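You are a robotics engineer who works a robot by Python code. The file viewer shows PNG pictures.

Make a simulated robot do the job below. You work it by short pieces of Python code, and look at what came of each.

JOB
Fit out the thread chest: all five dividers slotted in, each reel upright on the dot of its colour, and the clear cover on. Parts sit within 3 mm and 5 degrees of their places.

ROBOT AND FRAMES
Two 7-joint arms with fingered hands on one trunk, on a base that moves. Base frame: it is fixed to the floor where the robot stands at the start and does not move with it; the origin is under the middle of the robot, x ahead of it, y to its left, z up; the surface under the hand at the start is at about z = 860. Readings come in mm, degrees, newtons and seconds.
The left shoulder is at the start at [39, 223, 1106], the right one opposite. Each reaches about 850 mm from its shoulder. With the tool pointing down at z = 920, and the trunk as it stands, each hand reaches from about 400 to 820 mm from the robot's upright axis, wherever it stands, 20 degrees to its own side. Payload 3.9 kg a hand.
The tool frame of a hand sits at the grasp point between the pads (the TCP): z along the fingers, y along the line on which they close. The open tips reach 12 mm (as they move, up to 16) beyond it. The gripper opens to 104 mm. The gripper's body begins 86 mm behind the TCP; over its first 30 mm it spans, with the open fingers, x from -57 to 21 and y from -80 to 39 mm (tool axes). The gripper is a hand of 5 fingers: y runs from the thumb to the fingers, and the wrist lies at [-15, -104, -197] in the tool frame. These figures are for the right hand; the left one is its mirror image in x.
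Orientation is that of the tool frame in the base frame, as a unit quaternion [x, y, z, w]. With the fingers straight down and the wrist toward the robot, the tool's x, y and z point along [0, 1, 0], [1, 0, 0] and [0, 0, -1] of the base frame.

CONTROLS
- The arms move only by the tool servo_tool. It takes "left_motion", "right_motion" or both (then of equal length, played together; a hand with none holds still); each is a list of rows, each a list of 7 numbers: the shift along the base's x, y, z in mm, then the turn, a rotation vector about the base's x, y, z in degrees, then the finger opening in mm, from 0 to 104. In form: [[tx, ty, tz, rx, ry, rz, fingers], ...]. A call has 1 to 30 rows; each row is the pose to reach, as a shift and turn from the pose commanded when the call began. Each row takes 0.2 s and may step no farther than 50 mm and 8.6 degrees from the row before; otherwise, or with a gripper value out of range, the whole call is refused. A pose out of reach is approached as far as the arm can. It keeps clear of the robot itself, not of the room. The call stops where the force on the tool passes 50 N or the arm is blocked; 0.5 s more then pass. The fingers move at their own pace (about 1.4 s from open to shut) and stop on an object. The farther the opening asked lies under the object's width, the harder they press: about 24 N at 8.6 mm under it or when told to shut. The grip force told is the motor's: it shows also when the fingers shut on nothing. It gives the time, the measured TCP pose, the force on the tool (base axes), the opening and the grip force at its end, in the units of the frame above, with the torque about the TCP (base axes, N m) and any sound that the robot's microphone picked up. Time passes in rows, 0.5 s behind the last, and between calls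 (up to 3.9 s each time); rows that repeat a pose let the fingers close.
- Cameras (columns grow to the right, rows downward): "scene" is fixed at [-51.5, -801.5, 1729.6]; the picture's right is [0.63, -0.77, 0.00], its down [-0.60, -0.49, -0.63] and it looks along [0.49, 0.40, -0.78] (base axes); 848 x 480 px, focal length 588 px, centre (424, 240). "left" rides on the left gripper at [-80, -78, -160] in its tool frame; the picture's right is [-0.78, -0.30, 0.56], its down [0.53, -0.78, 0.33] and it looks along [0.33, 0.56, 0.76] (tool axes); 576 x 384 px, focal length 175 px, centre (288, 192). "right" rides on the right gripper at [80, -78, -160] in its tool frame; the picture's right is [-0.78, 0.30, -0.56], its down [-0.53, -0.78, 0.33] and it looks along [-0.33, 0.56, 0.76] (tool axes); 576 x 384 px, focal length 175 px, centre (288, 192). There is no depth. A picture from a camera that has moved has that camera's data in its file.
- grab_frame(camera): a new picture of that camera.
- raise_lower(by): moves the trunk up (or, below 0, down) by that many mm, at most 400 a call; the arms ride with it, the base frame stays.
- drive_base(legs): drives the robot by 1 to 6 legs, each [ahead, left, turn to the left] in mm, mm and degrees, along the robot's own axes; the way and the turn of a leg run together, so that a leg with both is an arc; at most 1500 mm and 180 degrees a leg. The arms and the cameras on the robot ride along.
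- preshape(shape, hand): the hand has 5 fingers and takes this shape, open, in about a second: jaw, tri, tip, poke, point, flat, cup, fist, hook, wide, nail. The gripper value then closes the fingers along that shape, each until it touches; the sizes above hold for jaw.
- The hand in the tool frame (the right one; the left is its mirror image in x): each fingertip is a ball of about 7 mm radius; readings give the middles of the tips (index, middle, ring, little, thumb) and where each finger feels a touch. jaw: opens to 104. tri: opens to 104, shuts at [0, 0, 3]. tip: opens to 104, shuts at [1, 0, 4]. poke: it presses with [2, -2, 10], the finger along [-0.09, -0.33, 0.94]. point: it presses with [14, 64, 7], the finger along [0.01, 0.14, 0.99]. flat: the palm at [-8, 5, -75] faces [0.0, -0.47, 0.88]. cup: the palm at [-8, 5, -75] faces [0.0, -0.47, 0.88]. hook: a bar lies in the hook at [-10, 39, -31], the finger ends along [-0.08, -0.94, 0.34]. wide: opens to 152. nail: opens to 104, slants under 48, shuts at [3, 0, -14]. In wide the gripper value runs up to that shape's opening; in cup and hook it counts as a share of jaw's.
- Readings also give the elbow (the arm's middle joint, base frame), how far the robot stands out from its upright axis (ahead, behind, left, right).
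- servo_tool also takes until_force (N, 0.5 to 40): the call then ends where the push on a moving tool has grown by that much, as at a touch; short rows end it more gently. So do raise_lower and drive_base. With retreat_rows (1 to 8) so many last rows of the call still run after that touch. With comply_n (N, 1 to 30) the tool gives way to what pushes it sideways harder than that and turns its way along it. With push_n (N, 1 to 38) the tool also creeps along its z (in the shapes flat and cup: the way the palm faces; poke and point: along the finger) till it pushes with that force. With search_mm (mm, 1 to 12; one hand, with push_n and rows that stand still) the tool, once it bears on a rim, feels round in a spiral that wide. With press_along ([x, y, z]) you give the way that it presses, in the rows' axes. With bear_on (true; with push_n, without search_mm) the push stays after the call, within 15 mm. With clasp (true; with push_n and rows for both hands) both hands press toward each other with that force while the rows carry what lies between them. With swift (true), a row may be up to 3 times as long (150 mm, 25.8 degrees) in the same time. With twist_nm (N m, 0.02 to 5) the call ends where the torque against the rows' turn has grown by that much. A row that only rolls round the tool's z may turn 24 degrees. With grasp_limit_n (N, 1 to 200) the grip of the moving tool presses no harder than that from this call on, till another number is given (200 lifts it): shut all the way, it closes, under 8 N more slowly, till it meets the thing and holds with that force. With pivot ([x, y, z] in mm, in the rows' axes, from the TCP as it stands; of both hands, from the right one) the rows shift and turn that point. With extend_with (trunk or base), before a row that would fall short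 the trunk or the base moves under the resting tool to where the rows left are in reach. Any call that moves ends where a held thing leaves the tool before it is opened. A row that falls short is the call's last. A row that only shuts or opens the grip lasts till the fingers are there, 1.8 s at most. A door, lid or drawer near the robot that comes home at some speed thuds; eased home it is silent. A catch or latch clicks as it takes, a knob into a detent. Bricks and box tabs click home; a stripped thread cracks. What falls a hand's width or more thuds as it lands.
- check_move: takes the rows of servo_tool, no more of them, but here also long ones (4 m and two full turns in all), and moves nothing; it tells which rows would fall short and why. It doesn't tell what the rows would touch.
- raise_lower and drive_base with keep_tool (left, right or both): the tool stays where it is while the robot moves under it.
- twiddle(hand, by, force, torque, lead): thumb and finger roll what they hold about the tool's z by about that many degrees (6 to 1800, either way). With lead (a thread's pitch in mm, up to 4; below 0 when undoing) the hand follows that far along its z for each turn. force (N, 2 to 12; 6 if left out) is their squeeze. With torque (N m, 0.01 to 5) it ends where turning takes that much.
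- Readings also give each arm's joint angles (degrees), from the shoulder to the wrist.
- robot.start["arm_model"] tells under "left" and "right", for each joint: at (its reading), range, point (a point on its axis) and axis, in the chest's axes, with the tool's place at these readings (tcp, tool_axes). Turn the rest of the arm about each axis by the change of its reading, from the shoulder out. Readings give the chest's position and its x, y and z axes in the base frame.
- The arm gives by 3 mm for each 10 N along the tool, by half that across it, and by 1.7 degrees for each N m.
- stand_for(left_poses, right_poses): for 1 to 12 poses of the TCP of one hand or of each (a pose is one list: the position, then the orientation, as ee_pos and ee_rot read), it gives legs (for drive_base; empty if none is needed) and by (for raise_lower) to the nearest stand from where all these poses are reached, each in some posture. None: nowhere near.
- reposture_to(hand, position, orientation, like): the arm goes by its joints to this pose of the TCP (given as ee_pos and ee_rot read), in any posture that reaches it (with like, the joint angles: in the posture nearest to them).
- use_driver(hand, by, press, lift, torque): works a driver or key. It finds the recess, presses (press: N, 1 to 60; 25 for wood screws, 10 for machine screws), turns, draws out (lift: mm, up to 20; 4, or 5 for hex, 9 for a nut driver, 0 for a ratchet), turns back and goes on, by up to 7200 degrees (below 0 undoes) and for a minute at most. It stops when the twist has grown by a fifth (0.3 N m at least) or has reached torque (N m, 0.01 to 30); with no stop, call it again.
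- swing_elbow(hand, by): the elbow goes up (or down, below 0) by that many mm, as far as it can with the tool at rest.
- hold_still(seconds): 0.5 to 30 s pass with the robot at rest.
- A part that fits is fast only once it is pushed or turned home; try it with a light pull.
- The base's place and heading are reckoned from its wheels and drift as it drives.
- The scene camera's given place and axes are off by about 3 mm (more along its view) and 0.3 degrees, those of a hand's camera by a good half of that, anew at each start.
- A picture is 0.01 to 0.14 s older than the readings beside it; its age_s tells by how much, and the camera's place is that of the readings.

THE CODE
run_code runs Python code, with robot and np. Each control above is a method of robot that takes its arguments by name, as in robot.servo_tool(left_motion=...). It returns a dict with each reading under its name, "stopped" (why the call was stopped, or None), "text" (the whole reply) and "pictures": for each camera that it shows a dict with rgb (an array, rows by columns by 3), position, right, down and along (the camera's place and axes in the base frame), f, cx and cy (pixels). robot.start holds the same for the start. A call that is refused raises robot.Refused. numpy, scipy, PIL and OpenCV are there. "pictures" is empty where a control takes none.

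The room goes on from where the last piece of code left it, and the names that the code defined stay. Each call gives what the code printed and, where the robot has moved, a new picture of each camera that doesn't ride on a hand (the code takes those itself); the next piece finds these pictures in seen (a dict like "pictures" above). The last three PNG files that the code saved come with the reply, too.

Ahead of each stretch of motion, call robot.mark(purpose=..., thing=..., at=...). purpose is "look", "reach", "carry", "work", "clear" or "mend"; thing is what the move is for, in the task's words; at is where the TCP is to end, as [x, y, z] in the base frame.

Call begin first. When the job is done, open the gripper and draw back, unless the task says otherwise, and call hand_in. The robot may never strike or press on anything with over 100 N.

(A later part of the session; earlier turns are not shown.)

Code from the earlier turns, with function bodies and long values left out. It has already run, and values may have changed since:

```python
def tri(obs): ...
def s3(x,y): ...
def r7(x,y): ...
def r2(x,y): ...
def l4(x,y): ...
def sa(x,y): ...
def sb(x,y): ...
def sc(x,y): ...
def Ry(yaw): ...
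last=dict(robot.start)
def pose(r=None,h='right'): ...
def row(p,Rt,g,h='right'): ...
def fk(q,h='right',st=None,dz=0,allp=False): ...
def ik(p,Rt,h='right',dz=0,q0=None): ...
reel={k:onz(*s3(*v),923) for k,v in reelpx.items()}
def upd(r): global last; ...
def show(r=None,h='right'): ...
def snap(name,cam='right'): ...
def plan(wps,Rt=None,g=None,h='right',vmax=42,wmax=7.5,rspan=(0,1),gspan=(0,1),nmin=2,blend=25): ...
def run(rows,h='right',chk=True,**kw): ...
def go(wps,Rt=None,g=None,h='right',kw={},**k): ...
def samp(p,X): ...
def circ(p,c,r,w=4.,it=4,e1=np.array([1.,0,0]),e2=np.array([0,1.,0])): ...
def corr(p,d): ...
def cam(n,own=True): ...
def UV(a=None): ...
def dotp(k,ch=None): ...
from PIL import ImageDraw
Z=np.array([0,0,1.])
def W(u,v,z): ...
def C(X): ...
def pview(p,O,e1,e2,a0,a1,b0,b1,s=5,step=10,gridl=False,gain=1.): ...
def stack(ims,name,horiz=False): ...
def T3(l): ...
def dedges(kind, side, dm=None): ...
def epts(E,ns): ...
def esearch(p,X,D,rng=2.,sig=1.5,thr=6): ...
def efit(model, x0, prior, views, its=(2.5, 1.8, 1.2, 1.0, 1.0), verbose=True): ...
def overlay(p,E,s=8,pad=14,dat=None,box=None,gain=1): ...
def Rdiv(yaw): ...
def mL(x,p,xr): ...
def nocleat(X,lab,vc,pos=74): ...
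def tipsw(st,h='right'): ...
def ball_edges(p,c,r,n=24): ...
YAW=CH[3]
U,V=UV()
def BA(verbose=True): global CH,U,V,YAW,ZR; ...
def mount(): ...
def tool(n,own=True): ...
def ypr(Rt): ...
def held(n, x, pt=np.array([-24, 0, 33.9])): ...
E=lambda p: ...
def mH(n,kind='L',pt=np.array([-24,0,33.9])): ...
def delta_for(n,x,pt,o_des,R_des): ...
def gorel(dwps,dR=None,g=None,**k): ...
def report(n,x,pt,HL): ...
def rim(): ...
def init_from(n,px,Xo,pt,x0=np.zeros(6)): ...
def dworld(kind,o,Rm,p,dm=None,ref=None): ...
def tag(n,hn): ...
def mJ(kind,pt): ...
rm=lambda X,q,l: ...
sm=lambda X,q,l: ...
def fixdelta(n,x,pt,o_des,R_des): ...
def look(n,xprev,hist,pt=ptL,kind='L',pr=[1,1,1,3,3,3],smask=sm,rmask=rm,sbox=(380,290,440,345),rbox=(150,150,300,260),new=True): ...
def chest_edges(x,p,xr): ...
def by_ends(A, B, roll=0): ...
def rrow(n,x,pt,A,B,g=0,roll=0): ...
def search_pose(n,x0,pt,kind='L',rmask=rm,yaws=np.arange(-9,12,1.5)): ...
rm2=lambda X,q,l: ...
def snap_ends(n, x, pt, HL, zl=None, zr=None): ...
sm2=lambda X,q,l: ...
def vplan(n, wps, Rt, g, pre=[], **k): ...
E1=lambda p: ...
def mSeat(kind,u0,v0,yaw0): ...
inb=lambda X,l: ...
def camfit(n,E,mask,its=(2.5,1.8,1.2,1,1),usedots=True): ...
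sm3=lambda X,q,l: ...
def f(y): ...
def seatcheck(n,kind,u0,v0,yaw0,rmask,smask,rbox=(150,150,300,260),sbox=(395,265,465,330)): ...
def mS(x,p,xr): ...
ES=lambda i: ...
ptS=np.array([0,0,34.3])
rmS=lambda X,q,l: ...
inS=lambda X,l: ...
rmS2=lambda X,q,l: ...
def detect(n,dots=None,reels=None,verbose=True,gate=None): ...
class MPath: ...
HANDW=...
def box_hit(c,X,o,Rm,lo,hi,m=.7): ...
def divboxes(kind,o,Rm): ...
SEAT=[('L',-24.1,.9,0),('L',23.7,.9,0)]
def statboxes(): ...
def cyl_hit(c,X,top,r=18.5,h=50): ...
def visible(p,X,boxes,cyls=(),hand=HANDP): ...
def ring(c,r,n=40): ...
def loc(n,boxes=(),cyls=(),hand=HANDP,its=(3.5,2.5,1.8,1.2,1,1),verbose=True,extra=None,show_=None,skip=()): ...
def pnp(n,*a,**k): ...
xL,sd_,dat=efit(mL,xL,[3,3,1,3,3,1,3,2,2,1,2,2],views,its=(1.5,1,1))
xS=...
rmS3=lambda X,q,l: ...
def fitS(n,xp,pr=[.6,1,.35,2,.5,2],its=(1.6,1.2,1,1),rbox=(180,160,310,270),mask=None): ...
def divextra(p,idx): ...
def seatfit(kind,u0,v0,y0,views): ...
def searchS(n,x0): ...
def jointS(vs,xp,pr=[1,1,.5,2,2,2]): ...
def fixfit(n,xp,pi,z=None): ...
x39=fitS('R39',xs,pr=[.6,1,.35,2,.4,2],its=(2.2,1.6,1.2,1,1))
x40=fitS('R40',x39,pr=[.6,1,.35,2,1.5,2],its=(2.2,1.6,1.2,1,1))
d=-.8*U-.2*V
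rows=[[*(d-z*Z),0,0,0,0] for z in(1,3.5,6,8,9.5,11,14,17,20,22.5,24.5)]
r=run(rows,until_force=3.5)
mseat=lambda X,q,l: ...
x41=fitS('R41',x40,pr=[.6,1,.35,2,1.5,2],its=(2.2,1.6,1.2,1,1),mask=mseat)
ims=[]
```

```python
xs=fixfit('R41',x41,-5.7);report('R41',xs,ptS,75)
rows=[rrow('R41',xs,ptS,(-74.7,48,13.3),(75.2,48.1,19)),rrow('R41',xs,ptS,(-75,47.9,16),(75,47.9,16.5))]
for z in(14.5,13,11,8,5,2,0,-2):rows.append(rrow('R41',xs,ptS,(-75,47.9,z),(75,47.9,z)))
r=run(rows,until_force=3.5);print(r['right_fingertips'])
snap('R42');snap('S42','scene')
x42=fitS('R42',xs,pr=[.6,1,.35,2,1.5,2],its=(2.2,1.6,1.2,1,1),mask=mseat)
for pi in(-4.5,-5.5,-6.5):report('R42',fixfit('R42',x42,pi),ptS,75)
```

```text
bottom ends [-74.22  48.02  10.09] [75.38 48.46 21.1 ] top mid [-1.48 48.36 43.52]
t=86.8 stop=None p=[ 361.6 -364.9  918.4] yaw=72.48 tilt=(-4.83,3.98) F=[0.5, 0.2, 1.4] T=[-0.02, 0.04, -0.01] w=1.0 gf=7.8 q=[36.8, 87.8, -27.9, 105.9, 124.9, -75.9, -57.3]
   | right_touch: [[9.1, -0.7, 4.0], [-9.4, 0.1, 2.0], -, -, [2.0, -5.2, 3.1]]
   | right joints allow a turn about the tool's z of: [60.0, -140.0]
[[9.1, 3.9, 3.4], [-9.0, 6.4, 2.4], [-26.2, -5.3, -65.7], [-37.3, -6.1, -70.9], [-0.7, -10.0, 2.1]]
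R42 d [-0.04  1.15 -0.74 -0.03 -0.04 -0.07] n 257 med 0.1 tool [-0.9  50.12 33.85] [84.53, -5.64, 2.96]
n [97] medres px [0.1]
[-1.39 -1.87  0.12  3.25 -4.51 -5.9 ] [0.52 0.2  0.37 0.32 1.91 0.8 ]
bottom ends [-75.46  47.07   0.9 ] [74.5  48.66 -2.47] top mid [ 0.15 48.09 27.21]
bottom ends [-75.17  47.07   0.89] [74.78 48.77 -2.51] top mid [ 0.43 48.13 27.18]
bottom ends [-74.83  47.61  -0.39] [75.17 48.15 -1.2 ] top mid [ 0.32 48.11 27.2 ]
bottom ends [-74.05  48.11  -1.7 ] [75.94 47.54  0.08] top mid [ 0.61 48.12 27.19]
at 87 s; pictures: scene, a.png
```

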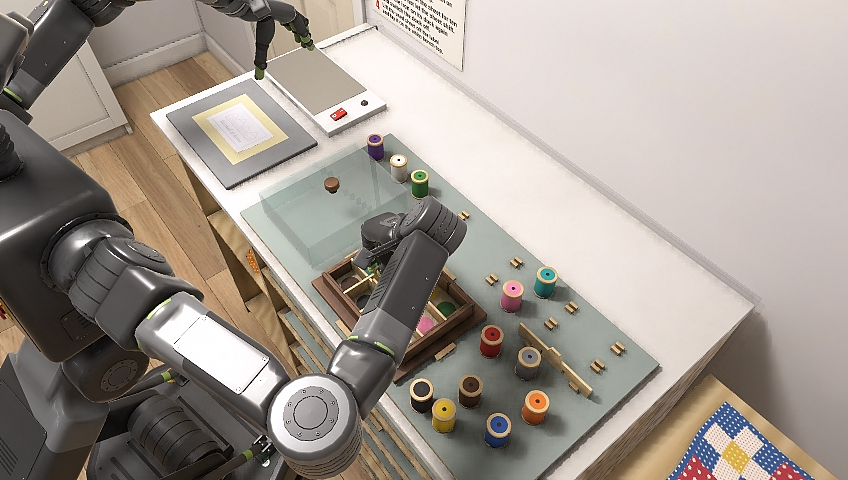

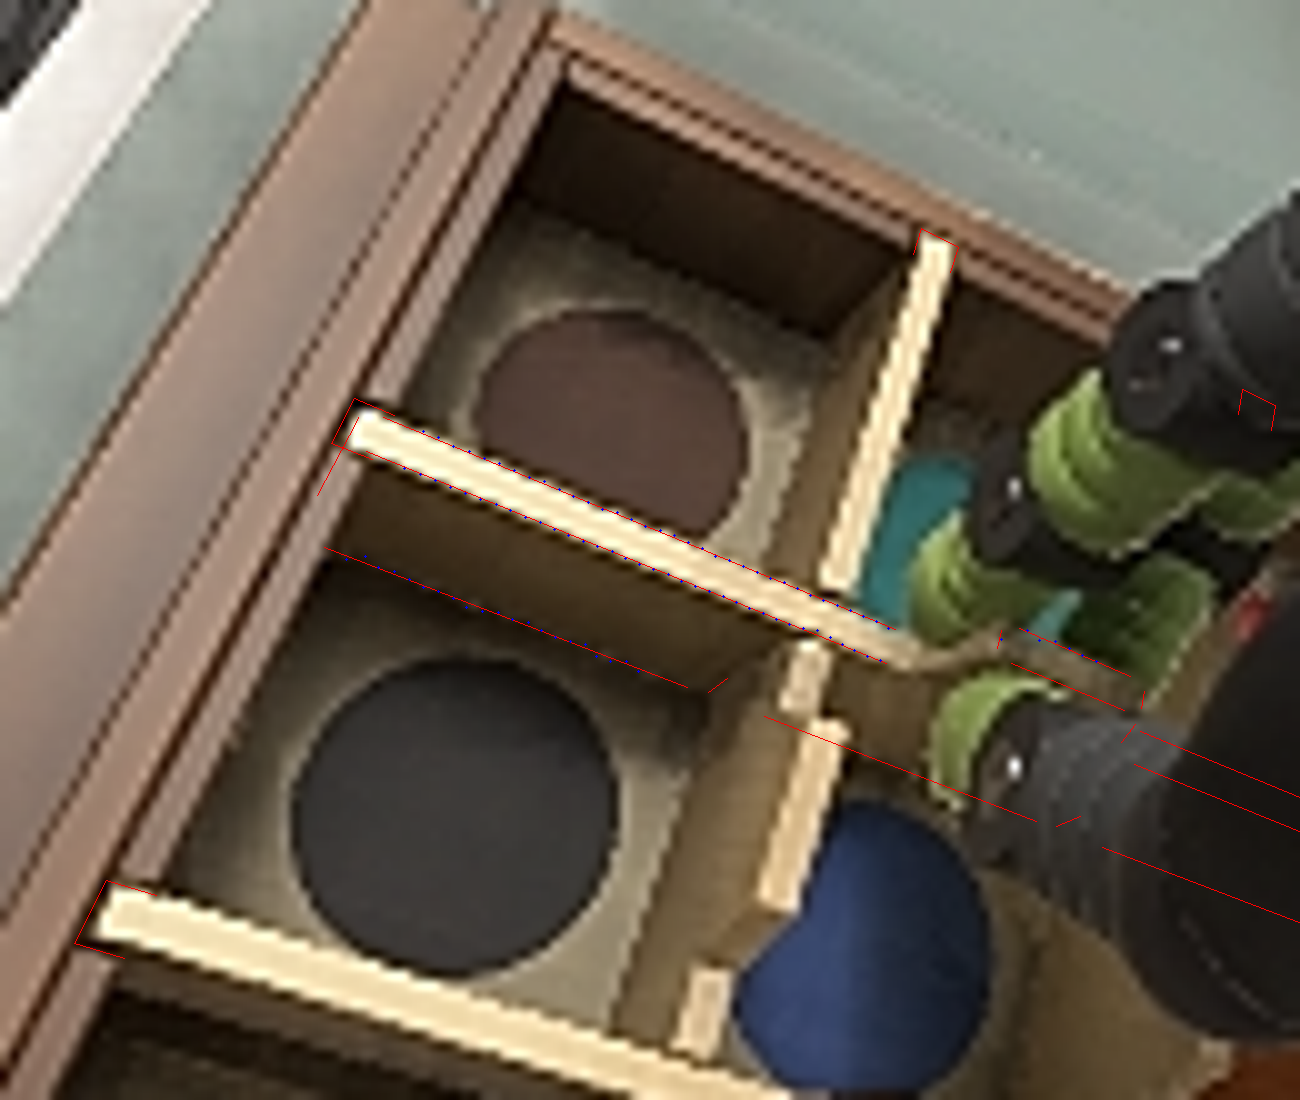

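```python
robot.mark(purpose='clear',thing='second short divider',at=W(0,50,58).round().tolist())
run([[0,0,0,0,0,0,8],[*(Z),0,0,0,12],[*(9*Z),0,0,0,12],[*(25*Z),0,0,0,12]]);snap('R43');snap('S43','scene')
SEAT.append(('S',0,48,90));loc('R43',hand=HANDW)
g5=W(xS[0]+1.3,xS[1]-1,23.5);print(C(reel['grey']))
robot.mark(purpose='reach',thing='third short divider',at=g5.round().tolist())
r=run(vplan('R43',[W(20,10,80),g5+[0,0,56],g5+[0,0,19]],Ry(YAW),12,vmax=44,rspan=(0,.85),blend=22))
snap('R44');snap('S44','scene')
loc('R44',hand=HANDW,extra=divextra(cam('R44'),[0]))
camfit('R44',lambda p:ES(0)(p),lambda X,q,l:~HANDW.contains_points(q)&nocleat(X,l,-250,52))
p=cam('R44');tp,tR=tool('R44');tw_=tp+tR.apply(np.array(last['right_fingertips']));print(C(tw_))
overlay(p,ES(0)(p)+sum([ball_edges(p,tw_[i],7) for i in(0,1,4)],[]),6,box=(150,150,350,340)).save('c.png')
seatfit('S',0,48,90,[('R43',HANDW),('S44',None)]);
```

```text
t=88.9 stop=None p=[ 362.2 -366.1  942.1] yaw=72.48 tilt=(-4.83,3.98) F=[0.1, 0.0, 0.4] T=[0.02, -0.04, -0.01] w=12.7 gf=0.1 q=[39.4, 86.9, -25.7, 105.4, 124.9, -79.8, -54.6]
   | right joints allow a turn about the tool's z of: [220.0, -130.0]
R43 d [-0.19  0.14 -0.46 -0.01  0.03 -0.03] n 285 med 0.098 tool [ 0.06 49.48 56.85] [84.58, -5.54, 2.97]
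[  77.1 -233.4   37.9]
t=93.0 stop=None p=[ 420.6 -684.4  928.2] yaw=-11.86 tilt=(0.00,0.00) F=[-0.1, 0.4, -0.8] T=[0.01, 0.02, -0.01] w=12.7 gf=0.1 q=[19.1, 102.8, -26.6, 73.5, 114.6, -45.0, -14.5]
   | right joints allow a turn about the tool's z of: [140.0, -50.0]
R44 d [-0.12 -0.99  0.    0.01 -0.02 -0.01] n 169 med 0.095 tool [ 122.28 -249.92   42.48] [0.16, -0.0, 0.07]
d [-0.   -0.65  0.08  0.09 -0.01 -0.04] n 102 tool [ 122.33 -250.13   42.45] [0.22, 0.05, 0.07]
[[ 135.8 -241.5   38.3]
 [ 135.  -258.1   38.7]
 [ 114.8 -275.7   98.1]
 [ 112.9 -286.5  104.3]
 [ 108.9 -249.8   39.9]]
S 0 48 du dv yaw roll dz pitch [-0.08 -0.36  0.07 -0.04  0.27 -0.04] [0.24 0.29 0.15 0.38 0.37 0.24] [np.int64(80), np.int64(97)]
at 93 s; pictures: scene, c.png
```

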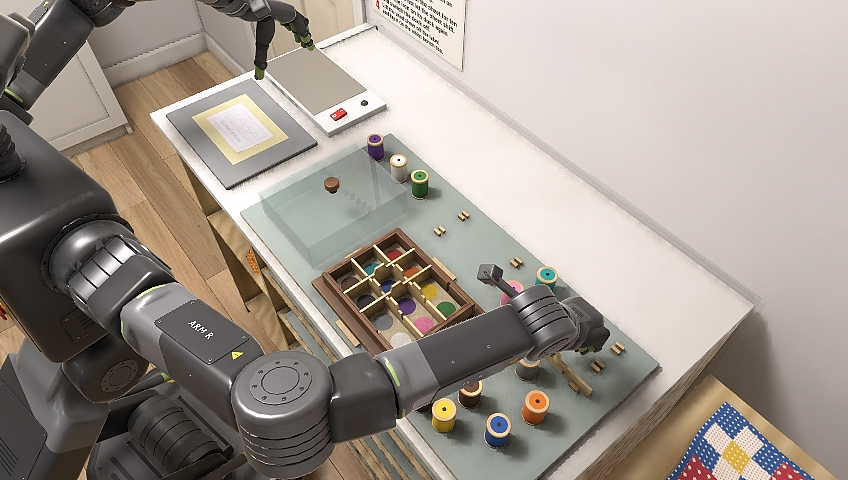

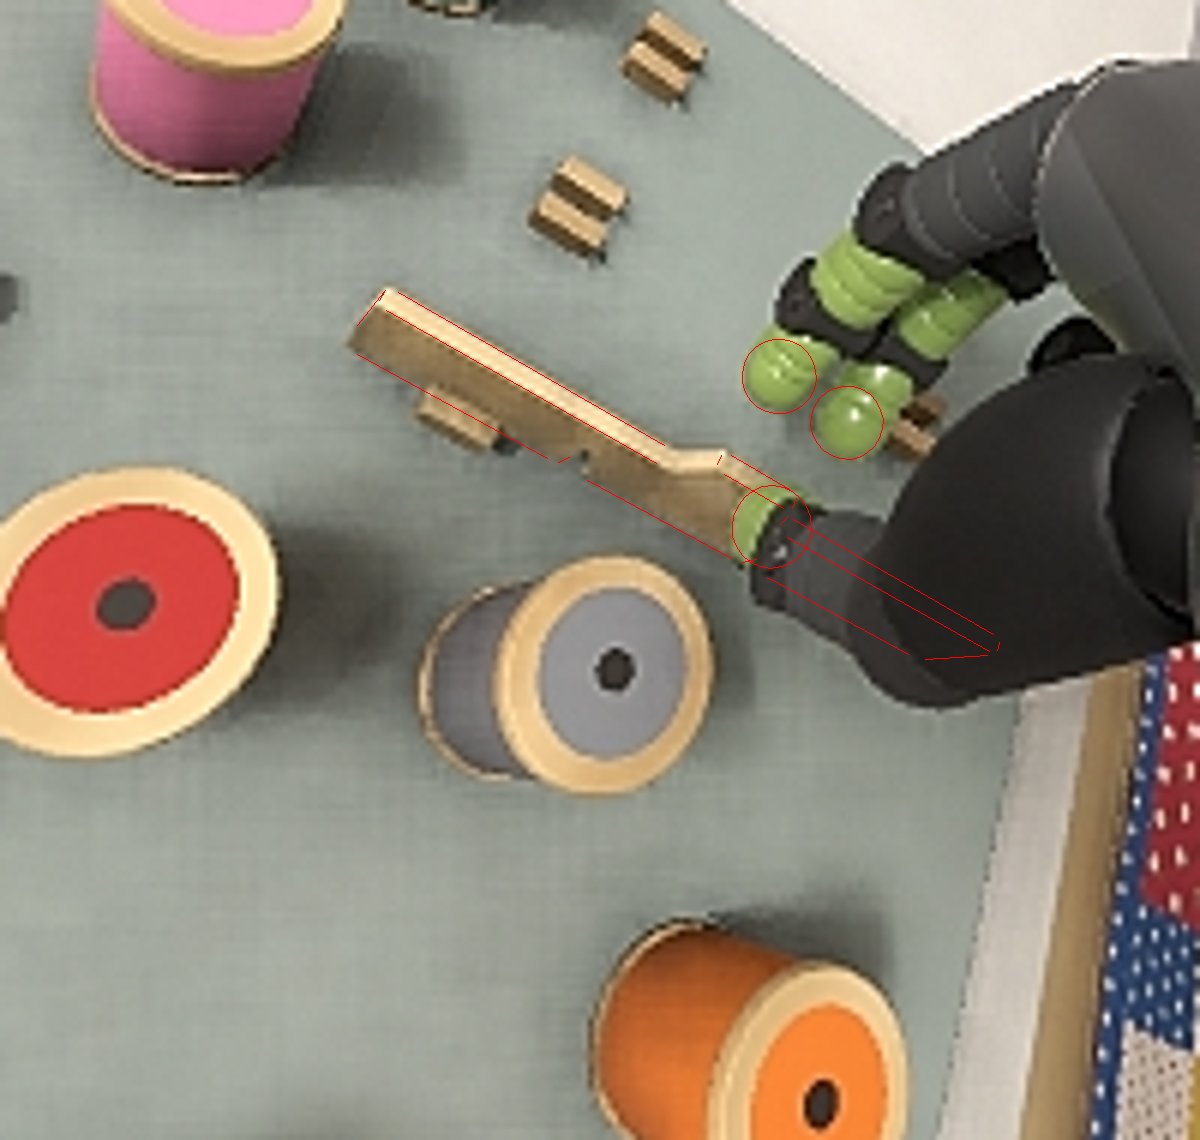

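```python
d=-1.0*U-.3*V-19*Z
r=run([[*(d*.3),0,0,-.1,12],[*(d*.7),0,0,-.2,12],[*d,0,0,-.2,12],[*d,0,0,-.2,12]]+[[*d,0,0,-.2,0]]*4,grasp_limit_n=8,until_force=4);print(r['right_fingertips'])
snap('R45');snap('S45','scene');loc('R45')
tp,tR=tool('R45');zin=(C(tp)[2]-xL[6])-34.3;print('z in hand',zin)
p=cam('R45');overlay(p,ES(0)(p),6,box=(150,150,350,340)).save('c.png')
```

```text
t=96.1 stop=None p=[ 419.5 -683.9  909.5] yaw=-11.86 tilt=(0.00,0.00) F=[0.0, 0.4, 0.1] T=[-0.02, 0.03, 0.01] w=0.5 gf=7.9 q=[19.6, 101.9, -29.3, 73.9, 114.7, -42.5, -14.9]
   | right_mean force: [0.02, 0.06, -0.09]
   | right_touch: [[9.1, 1.1, 4.4], [-8.9, 1.3, 4.0], -, -, [-0.6, -2.9, 4.0]]
   | right joints allow a turn about the tool's z of: [140.0, -50.0]
[[8.9, 6.0, 4.2], [-9.3, 5.9, 4.2], [-25.0, -6.2, -63.3], [-36.4, -7.3, -68.3], [-0.2, -9.2, 3.0]]
R45 d [-0.39 -0.21  1.07 -0.05 -0.03 -0.11] n 123 med 0.1 tool [ 121.16 -249.87   23.8 ] [0.17, 0.04, 0.08]
z in hand 2.3800964261788664
at 96 s; pictures: scene, c.png
```

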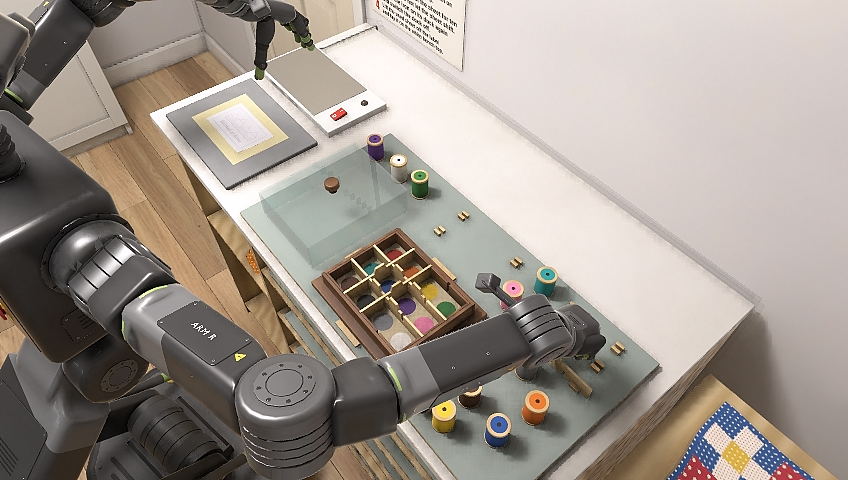

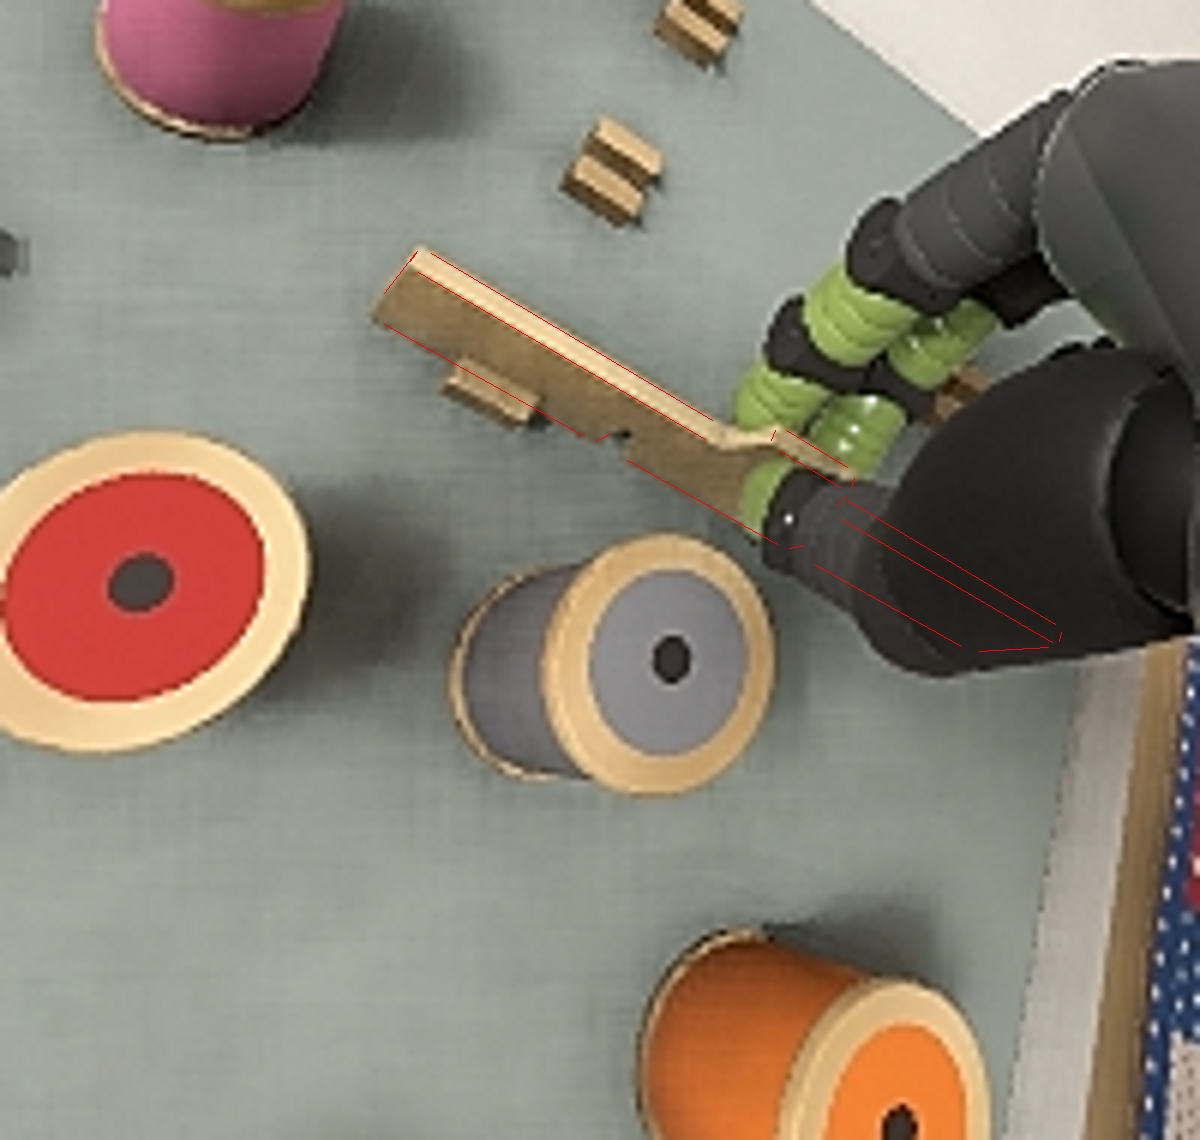

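```python
x45=np.array([-.15,-1.05,zin,0,0,0.])
robot.mark(purpose='carry',thing='third short divider',at=W(0,-47,36).round().tolist())
d,dR=delta_for('R45',x45,ptS,*by_ends((-75,-48,33),(75,-48,35)))
top=68
rows=plan([pose()[0]+w for w in([0,0,top],d*[1,1,0]+[0,0,top],d)],dR*pose()[1],None,vmax=40,rspan=(.2,.88),blend=14)
print(len(rows),rows[:6])
r=run(rows);print(r['right_fingertips'])
snap('R46');snap('S46','scene');loc('R46',divboxes('S',*held('R46',x45,ptS)))
x0=searchS('R46',x45);print(x0)
x46=fitS('R46',x0,pr=[.6,1,.35,2,.4,2],its=(2.2,1.6,1.2,1,1));report('R46',fixfit('R46',x46,0,zin),ptS,75)
```

```text
24 [[ 0.   0.   1.5 -0.  -0.   0.   0. ]
 [ 0.   0.   5.9 -0.  -0.   0.   0. ]
 [ 0.   0.  13.2 -0.  -0.   0.   0. ]
 [ 0.   0.  23.4 -0.  -0.   0.   0. ]
 [ 0.   0.  36.6 -0.  -0.   0.   0. ]
 [ 0.   0.  52.7 -0.  -0.   0.   0. ]]
t=101.1 stop=None p=[ 340.7 -461.8  957.8] yaw=77.83 tilt=(0.79,-0.20) F=[0.2, -0.4, 0.6] T=[-0.02, -0.02, -0.03] w=2.3 gf=7.6 q=[42.7, 99.7, -35.2, 96.5, 133.8, -82.3, -79.4]
   | right_touch: [[8.9, 1.5, 3.5], [-9.2, 0.7, 2.7], -, -, [-0.3, -2.4, 2.9]]
   | right joints allow a turn about the tool's z of: [80.0, -30.0]
[[8.2, 7.0, 3.8], [-9.2, 5.6, 2.5], [-24.5, -3.5, -66.0], [-37.2, -5.5, -70.9], [0.4, -8.2, 2.9]]
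R46 d [-0.77 -0.13 -0.22 -0.09  0.05 -0.04] n 262 med 0.101 tool [ -1.46 -47.95  71.07] [89.63, 0.96, 0.0]
[-0.1 -1.1  2.4  0.   0.   1.7]
R46 d [-0.77 -0.14 -0.2  -0.09  0.05 -0.04] n 262 med 0.101 tool [ -1.46 -47.95  71.06] [89.63, 0.96, -0.0]
n [124] medres px [0.1]
[ 0.25 -0.19  2.14  2.62 -0.11  2.55] [0.19 0.28 0.53 0.26 0.39 0.22]
bottom ends [-75.96 -45.89  33.18] [ 73.81 -53.51  36.13] top mid [ -1.56 -48.42  62.62]
bottom ends [-75.93 -45.87  33.09] [ 73.86 -53.35  35.76] top mid [ -1.47 -48.31  62.39]
at 101 s; pictures: scene, a.png
```

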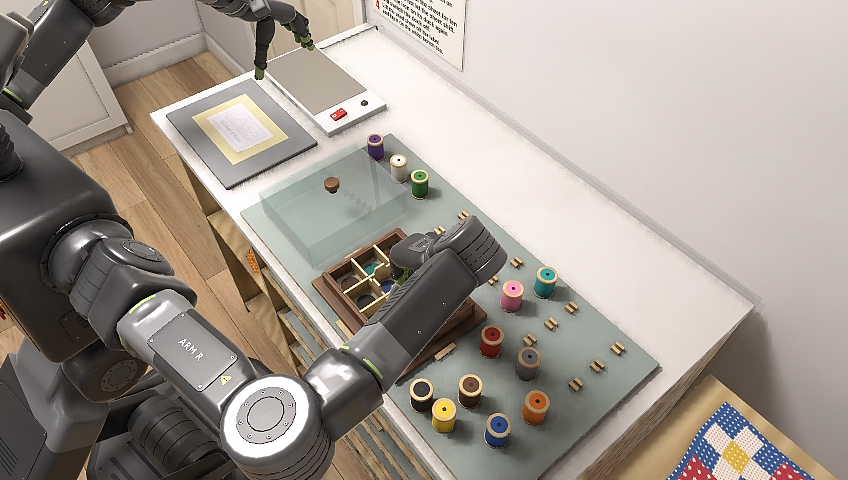

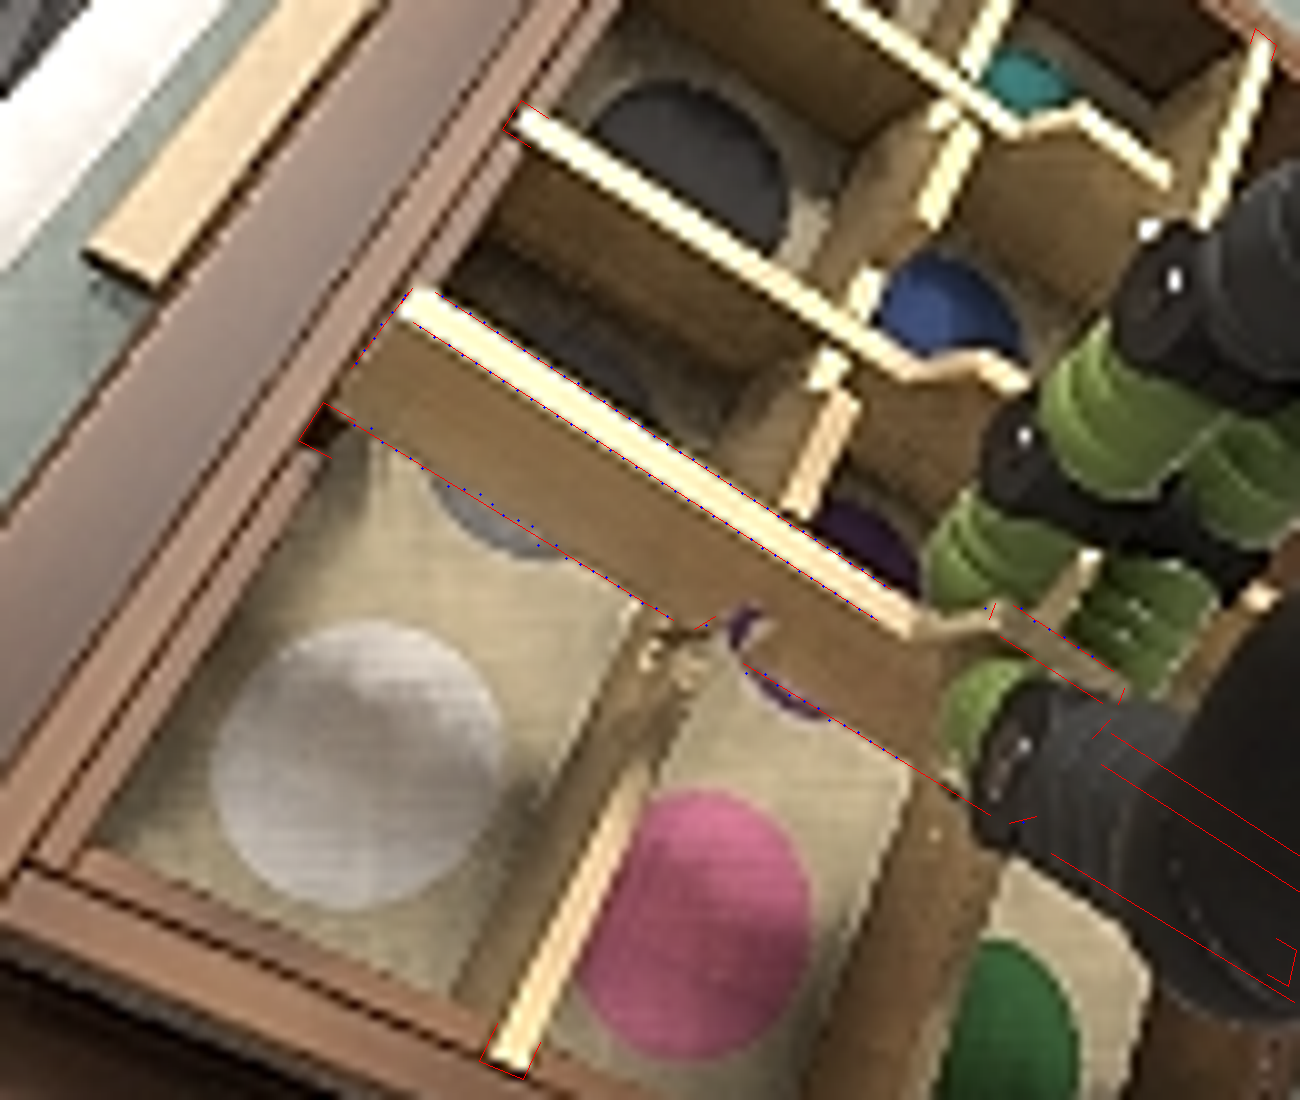

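```python
def pitchtest(n,xp,pis,z=None):
    ims=[]
    for pi in pis:
        x=fixfit(n,xp,pi,z)
        with np.printoptions(precision=2):print(x,end=' ')
        report(n,x,ptS,75)
        o,Rm=held(n,x,ptS);im=pview(cam(n),o+Rm[:,1]*2,-Rm[:,0],Rm[:,2],-84,16,-4,42,9,step=4,gridl=False,gain=1.2);dr=ImageDraw.Draw(im)
        for poly in([(-75,0),(-75,28),(-13,28),(-9,40),(9,40)],[(-75,0),(-26.6,0),(-26.6,14),(-21.4,14),(-21.4,0),(10,0)]):
            dr.line([((a+84)*9,(42-b)*9) for a,b in poly],fill=(255,0,0))
        ims.append(im)
    stack(ims,'a.png')
pitchtest('R46',x46,(1.5,0,-1.5),zin)
x,sd_,_=efit(mJ('S',ptS),x46,[.6,1,.2,2,3,2],[(tag('R46','R46'),rmS3)],its=(1.5,1,1));print(x,sd_)
```

```text
[-0.8  -0.08  2.38  2.56  1.5   1.72] bottom ends [-75.92 -46.77  35.08] [ 73.97 -52.32  33.78] top mid [ -0.68 -48.31  62.4 ]
[ 0.15 -0.07  2.38  2.67  0.    2.49] bottom ends [-75.93 -45.87  33.09] [ 73.86 -53.35  35.76] top mid [ -1.47 -48.31  62.39]
[ 0.45  0.04  2.38  2.86 -1.5   3.15] bottom ends [-75.24 -45.09  31.13] [ 74.33 -54.21  37.77] top mid [ -1.61 -48.23  62.39]
n [124] medres px [0.1]
[ 0.5 -0.1  2.1  2.8 -1.3  3. ] [0.3 0.1 0.2 0.3 0.8 0.4]
at 101 s; pictures: a.png
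```

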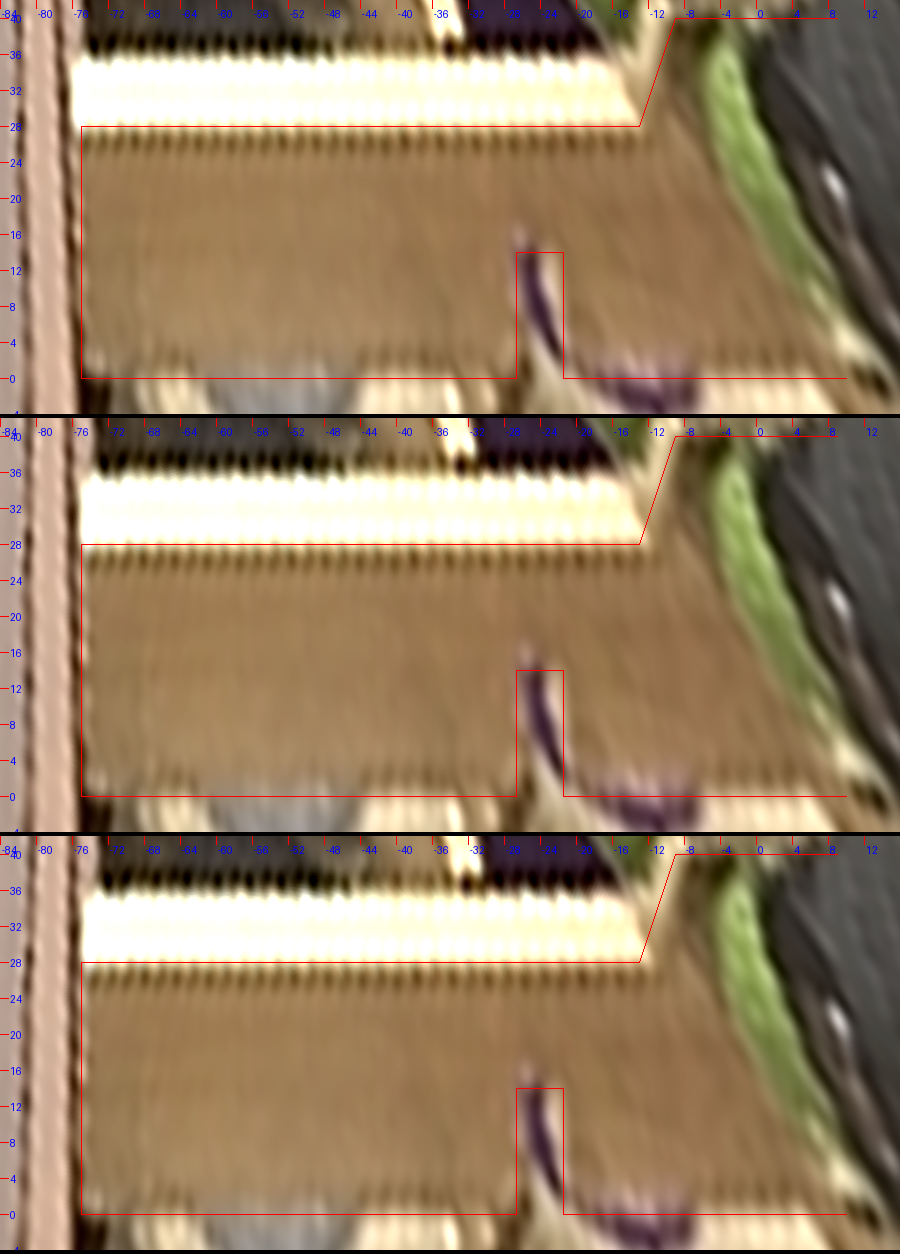

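```python
xs=fixfit('R46',x46,0.2,zin);xs[0]=-.3;report('R46',xs,ptS,75)
robot.mark(purpose='work',thing='third short divider',at=W(0,-47,36).round().tolist())
rows=[rrow('R46',xs,ptS,(-75.2,-47,32),(74.8,-50.5,35)),rrow('R46',xs,ptS,(-75,-48,30.3),(75,-48,34))]
r=run(rows);print(r['right_fingertips'])
snap('R47');snap('S47','scene');x47=fitS('R47',xs,pr=[.4,1,.2,2,.4,2],its=(2.2,1.6,1.2,1,1));pitchtest('R47',x47,(0.2,),zin)
```

```text
bottom ends [-75.61 -45.97  33.36] [ 74.2 -53.2  35.5] top mid [ -1.04 -48.31  62.39]
t=102.0 stop=None p=[ 340.4 -460.3  953.5] yaw=80.51 tilt=(2.03,2.25) F=[-0.4, -0.8, -0.2] T=[-0.01, -0.01, 0.0] w=2.3 gf=8.4 q=[43.1, 99.1, -36.7, 94.8, 136.2, -83.3, -84.0]
   | right_touch: [[9.7, 2.1, 3.1], [-8.8, 1.2, 2.9], -, -, [-0.2, -2.5, 2.5]]
   | right joints allow a turn about the tool's z of: [90.0, -30.0]
[[8.2, 7.0, 3.8], [-9.2, 5.6, 2.5], [-24.5, -3.5, -66.0], [-37.2, -5.5, -70.9], [0.4, -8.2, 2.9]]
R47 d [-0.27  0.21 -0.29 -0.1   0.09 -0.04] n 245 med 0.103 tool [ -1.37 -48.1   67.88] [92.36, 1.52, 2.56]
n [123] medres px [0.1]
[-0.05 -0.07  2.31  2.77  0.31  2.35] [0.2  0.15 0.22 0.23 0.39 0.22]
bottom ends [-75.48 -48.12  29.62] [ 74.48 -48.27  32.94] top mid [ -1.12 -48.09  59.27]
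[-0.4  -0.06  2.38  2.8   0.2   2.41] bottom ends [-75.06 -48.02  29.42] [ 74.89 -48.35  33.03] top mid [ -0.76 -48.06  59.21]
at 102 s; pictures: scene, a.png
```

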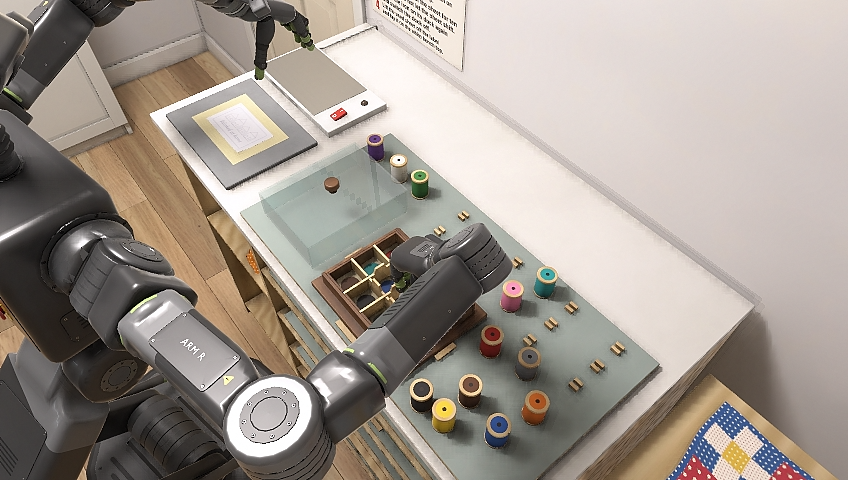

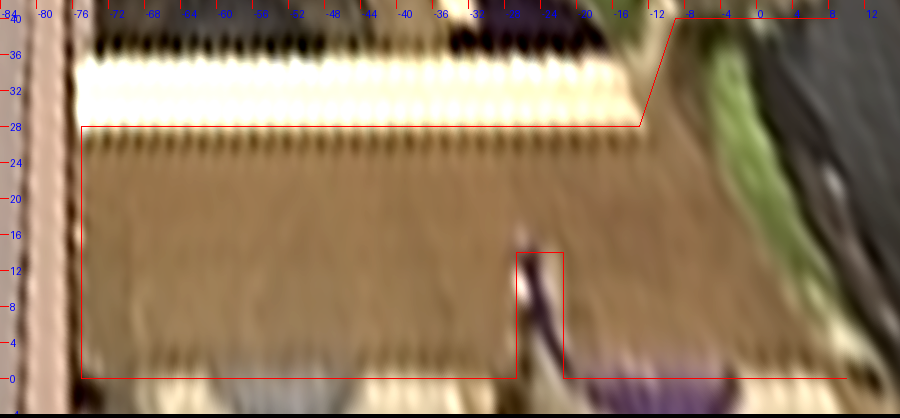

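```python
xs=fixfit('R47',x47,0.2,zin)
rows=[rrow('R47',xs,ptS,(-75,-48,zn),(75,-48,zf)) for zn,zf in((27.5,31.5),(25.5,29.8),(24,27.5),(23,25),(21.5,22))]
r=run(rows,until_force=3);print(r['right_fingertips'])
snap('R48');snap('S48','scene');x48=fitS('R48',xs,pr=[.4,1,.2,2,1,2],its=(2.2,1.6,1.2,1,1),mask=mseat)
for pi in(1.5,0.2,-1.5,-3):report('R48',fixfit('R48',x48,pi,zin),ptS,75)
```

```text
t=103.6 stop=stopped in row 5 (right hand): the force on the tool changed by as much as was asked; the commanded pose now lies on the row's line, as far along as the tool got p=[ 342.4 -462.6  947.7] yaw=80.38 tilt=(1.50,2.75) F=[0.2, 0.7, 0.7] T=[0.02, -0.01, 0.01] w=1.3 gf=8.1 q=[42.7, 98.3, -36.8, 94.0, 136.1, -83.5, -84.1]
   | right_touch: [[9.0, 1.3, 4.0], [-8.3, 0.9, 3.7], -, -, [-0.1, -2.7, 2.6]]
   | right joints allow a turn about the tool's z of: [90.0, -40.0]
   | stopped in row 5 (right hand): the force on the tool changed by as much as was asked; the commanded pose now lies on the row's line, as far along as the tool got
[[8.6, 6.3, 4.4], [-9.4, 5.5, 3.5], [-24.5, -3.5, -66.0], [-37.2, -5.5, -70.9], [0.4, -7.3, 2.0]]
R48 d [ 0.68  0.61  0.86  0.03 -0.02 -0.04] n 232 med 0.1 tool [ -0.22 -47.77  63.05] [92.29, 0.9, 3.05]
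n [101] medres px [0.08]
[-0.34  0.01  2.33  3.86  1.51 -0.38] [0.39 0.15 0.21 0.47 2.56 1.26]
bottom ends [-75.03 -51.61  27.07] [ 74.8  -44.68  25.8 ] top mid [  0.1  -47.72  54.43]
bottom ends [-75.41 -51.66  27.  ] [ 74.43 -44.84  25.76] top mid [ -0.28 -47.73  54.37]
bottom ends [-73.58 -50.77  25.34] [ 76.32 -45.67  27.47] top mid [  0.95 -47.69  54.39]
bottom ends [-74.24 -49.79  23.13] [ 75.59 -46.91  29.68] top mid [ -0.56 -47.73  54.37]
bottom ends [-71.59 -48.85  21.27] [ 78.04 -47.95  31.72] top mid [  1.27 -47.67  54.41]
at 104 s; pictures: scene, a.png
```

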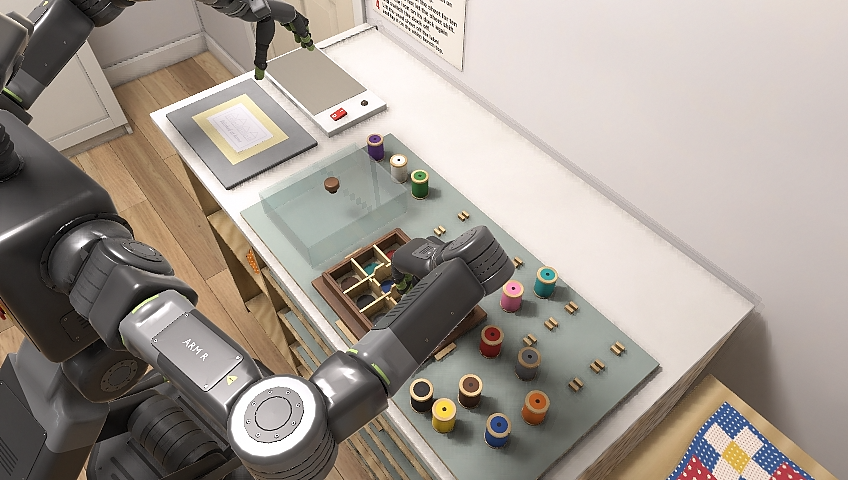

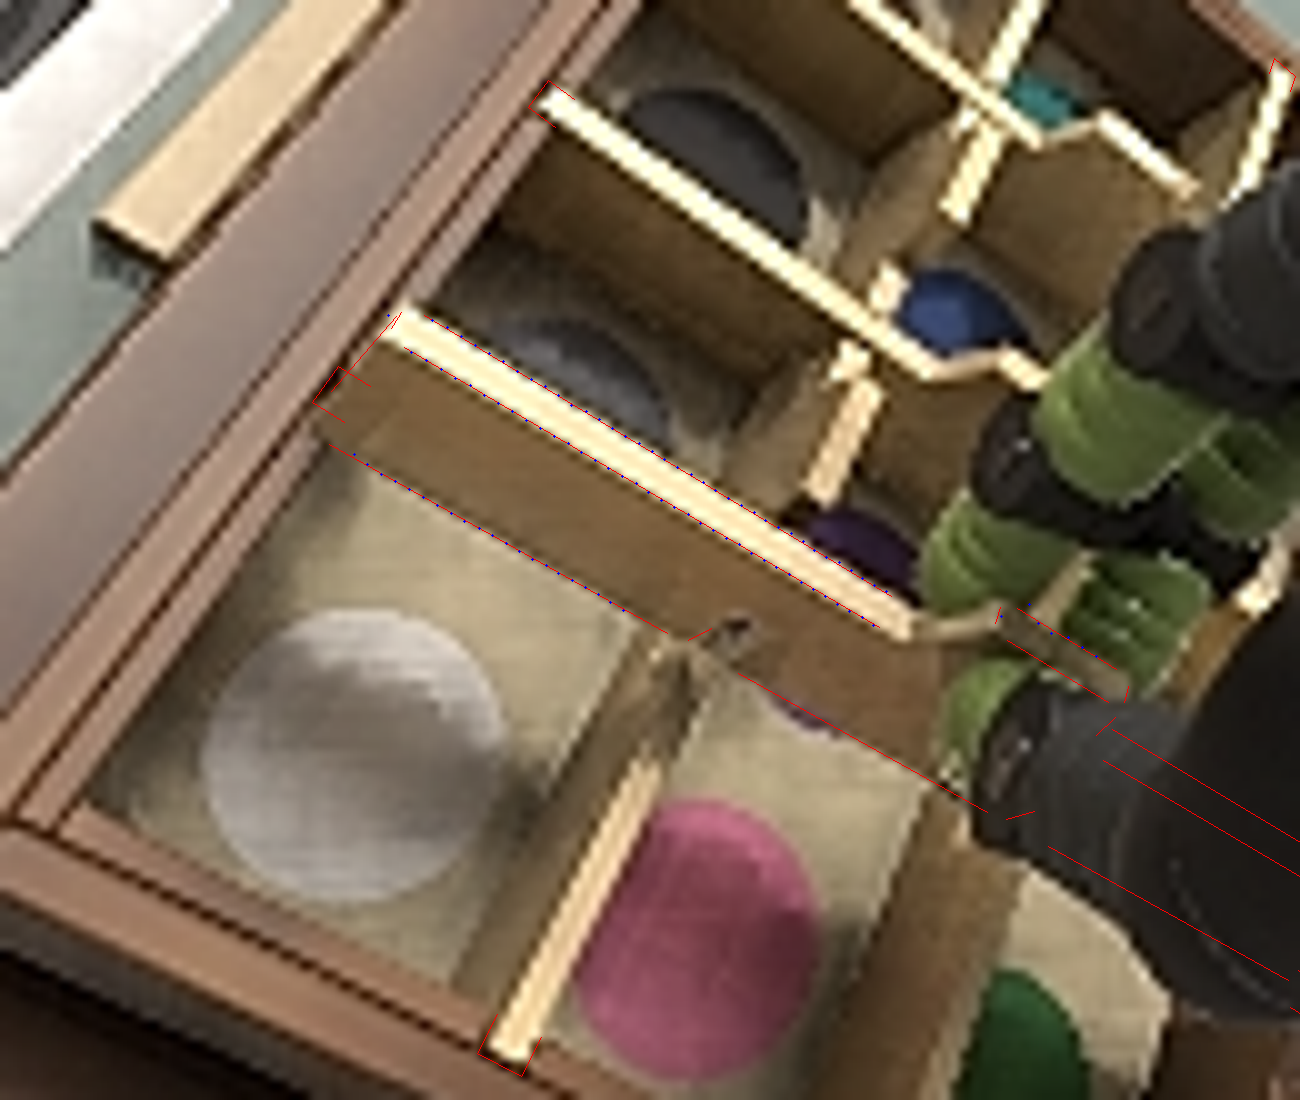

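```python
xs=snap_ends('R48',x48,ptS,75,27.4,27.4);print(xs);report('R48',xs,ptS,75)
robot.mark(purpose='mend',thing='third short divider',at=W(0,-48,64).round().tolist())
rows=[rrow('R48',xs,ptS,(-75,-51.3,27.3),(75,-45.7,31.5))]
for t in np.linspace(0,1,6)[1:]:rows.append(rrow('R48',xs,ptS,(-75,-51.3+4.3*t,27.3-2*t),(75,-45.7-2.3*t,32)))
r=run(rows);print(r['right_fingertips'])
snap('R49');snap('S49','scene');x49=fitS('R49',xs,pr=[.4,1,.2,2,1,2],its=(2.2,1.6,1.2,1,1))
for pi in(3,1.5,0):report('R49',fixfit('R49',x49,pi,x49[2]),ptS,75)
```

```text
[ 0.6 -0.4  1.3  3.9  1.  -0.2]
bottom ends [-75.7  -51.78  27.4 ] [ 74.16 -45.4   27.4 ] top mid [ -0.79 -48.18  55.4 ]
t=105.1 stop=None p=[ 340.8 -461.3  949.4] yaw=78.28 tilt=(4.09,2.80) F=[-0.2, 0.6, -0.3] T=[0.0, 0.04, -0.02] w=1.3 gf=8.7 q=[43.5, 101.9, -40.2, 96.3, 139.2, -78.3, -86.2]
   | right_touch: [[9.3, 0.6, 2.7], [-9.4, 0.7, 3.7], -, -, [-0.4, -3.4, 3.0]]
   | right joints allow a turn about the tool's z of: [90.0, -40.0]
[[8.6, 6.3, 4.4], [-9.4, 5.5, 3.5], [-24.5, -3.5, -66.0], [-37.2, -5.5, -70.9], [0.4, -7.3, 2.0]]
R49 d [ 0.35 -0.18 -0.07 -0.13  0.02 -0.03] n 244 med 0.102 tool [ -1.02 -47.53  64.62] [90.19, 3.42, 3.59]
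n [122] medres px [0.04]
[ 0.33 -0.61  1.29  4.03  3.33 -0.98] [0.3  0.13 0.2  0.26 1.05 0.52]
bottom ends [-76.18 -49.7   28.81] [ 73.8  -46.96  29.15] top mid [ -1.26 -48.1   56.98]
bottom ends [-75.64 -49.53  28.42] [ 74.33 -47.24  29.59] top mid [ -0.88 -48.11  57.  ]
bottom ends [-74.78 -48.58  26.5 ] [ 75.14 -48.29  31.55] top mid [ -0.76 -48.11  57.  ]
bottom ends [-73.74 -47.64  24.61] [ 75.99 -49.29  33.53] top mid [ -0.54 -48.09  57.02]
at 105 s; pictures: scene, a.png
```

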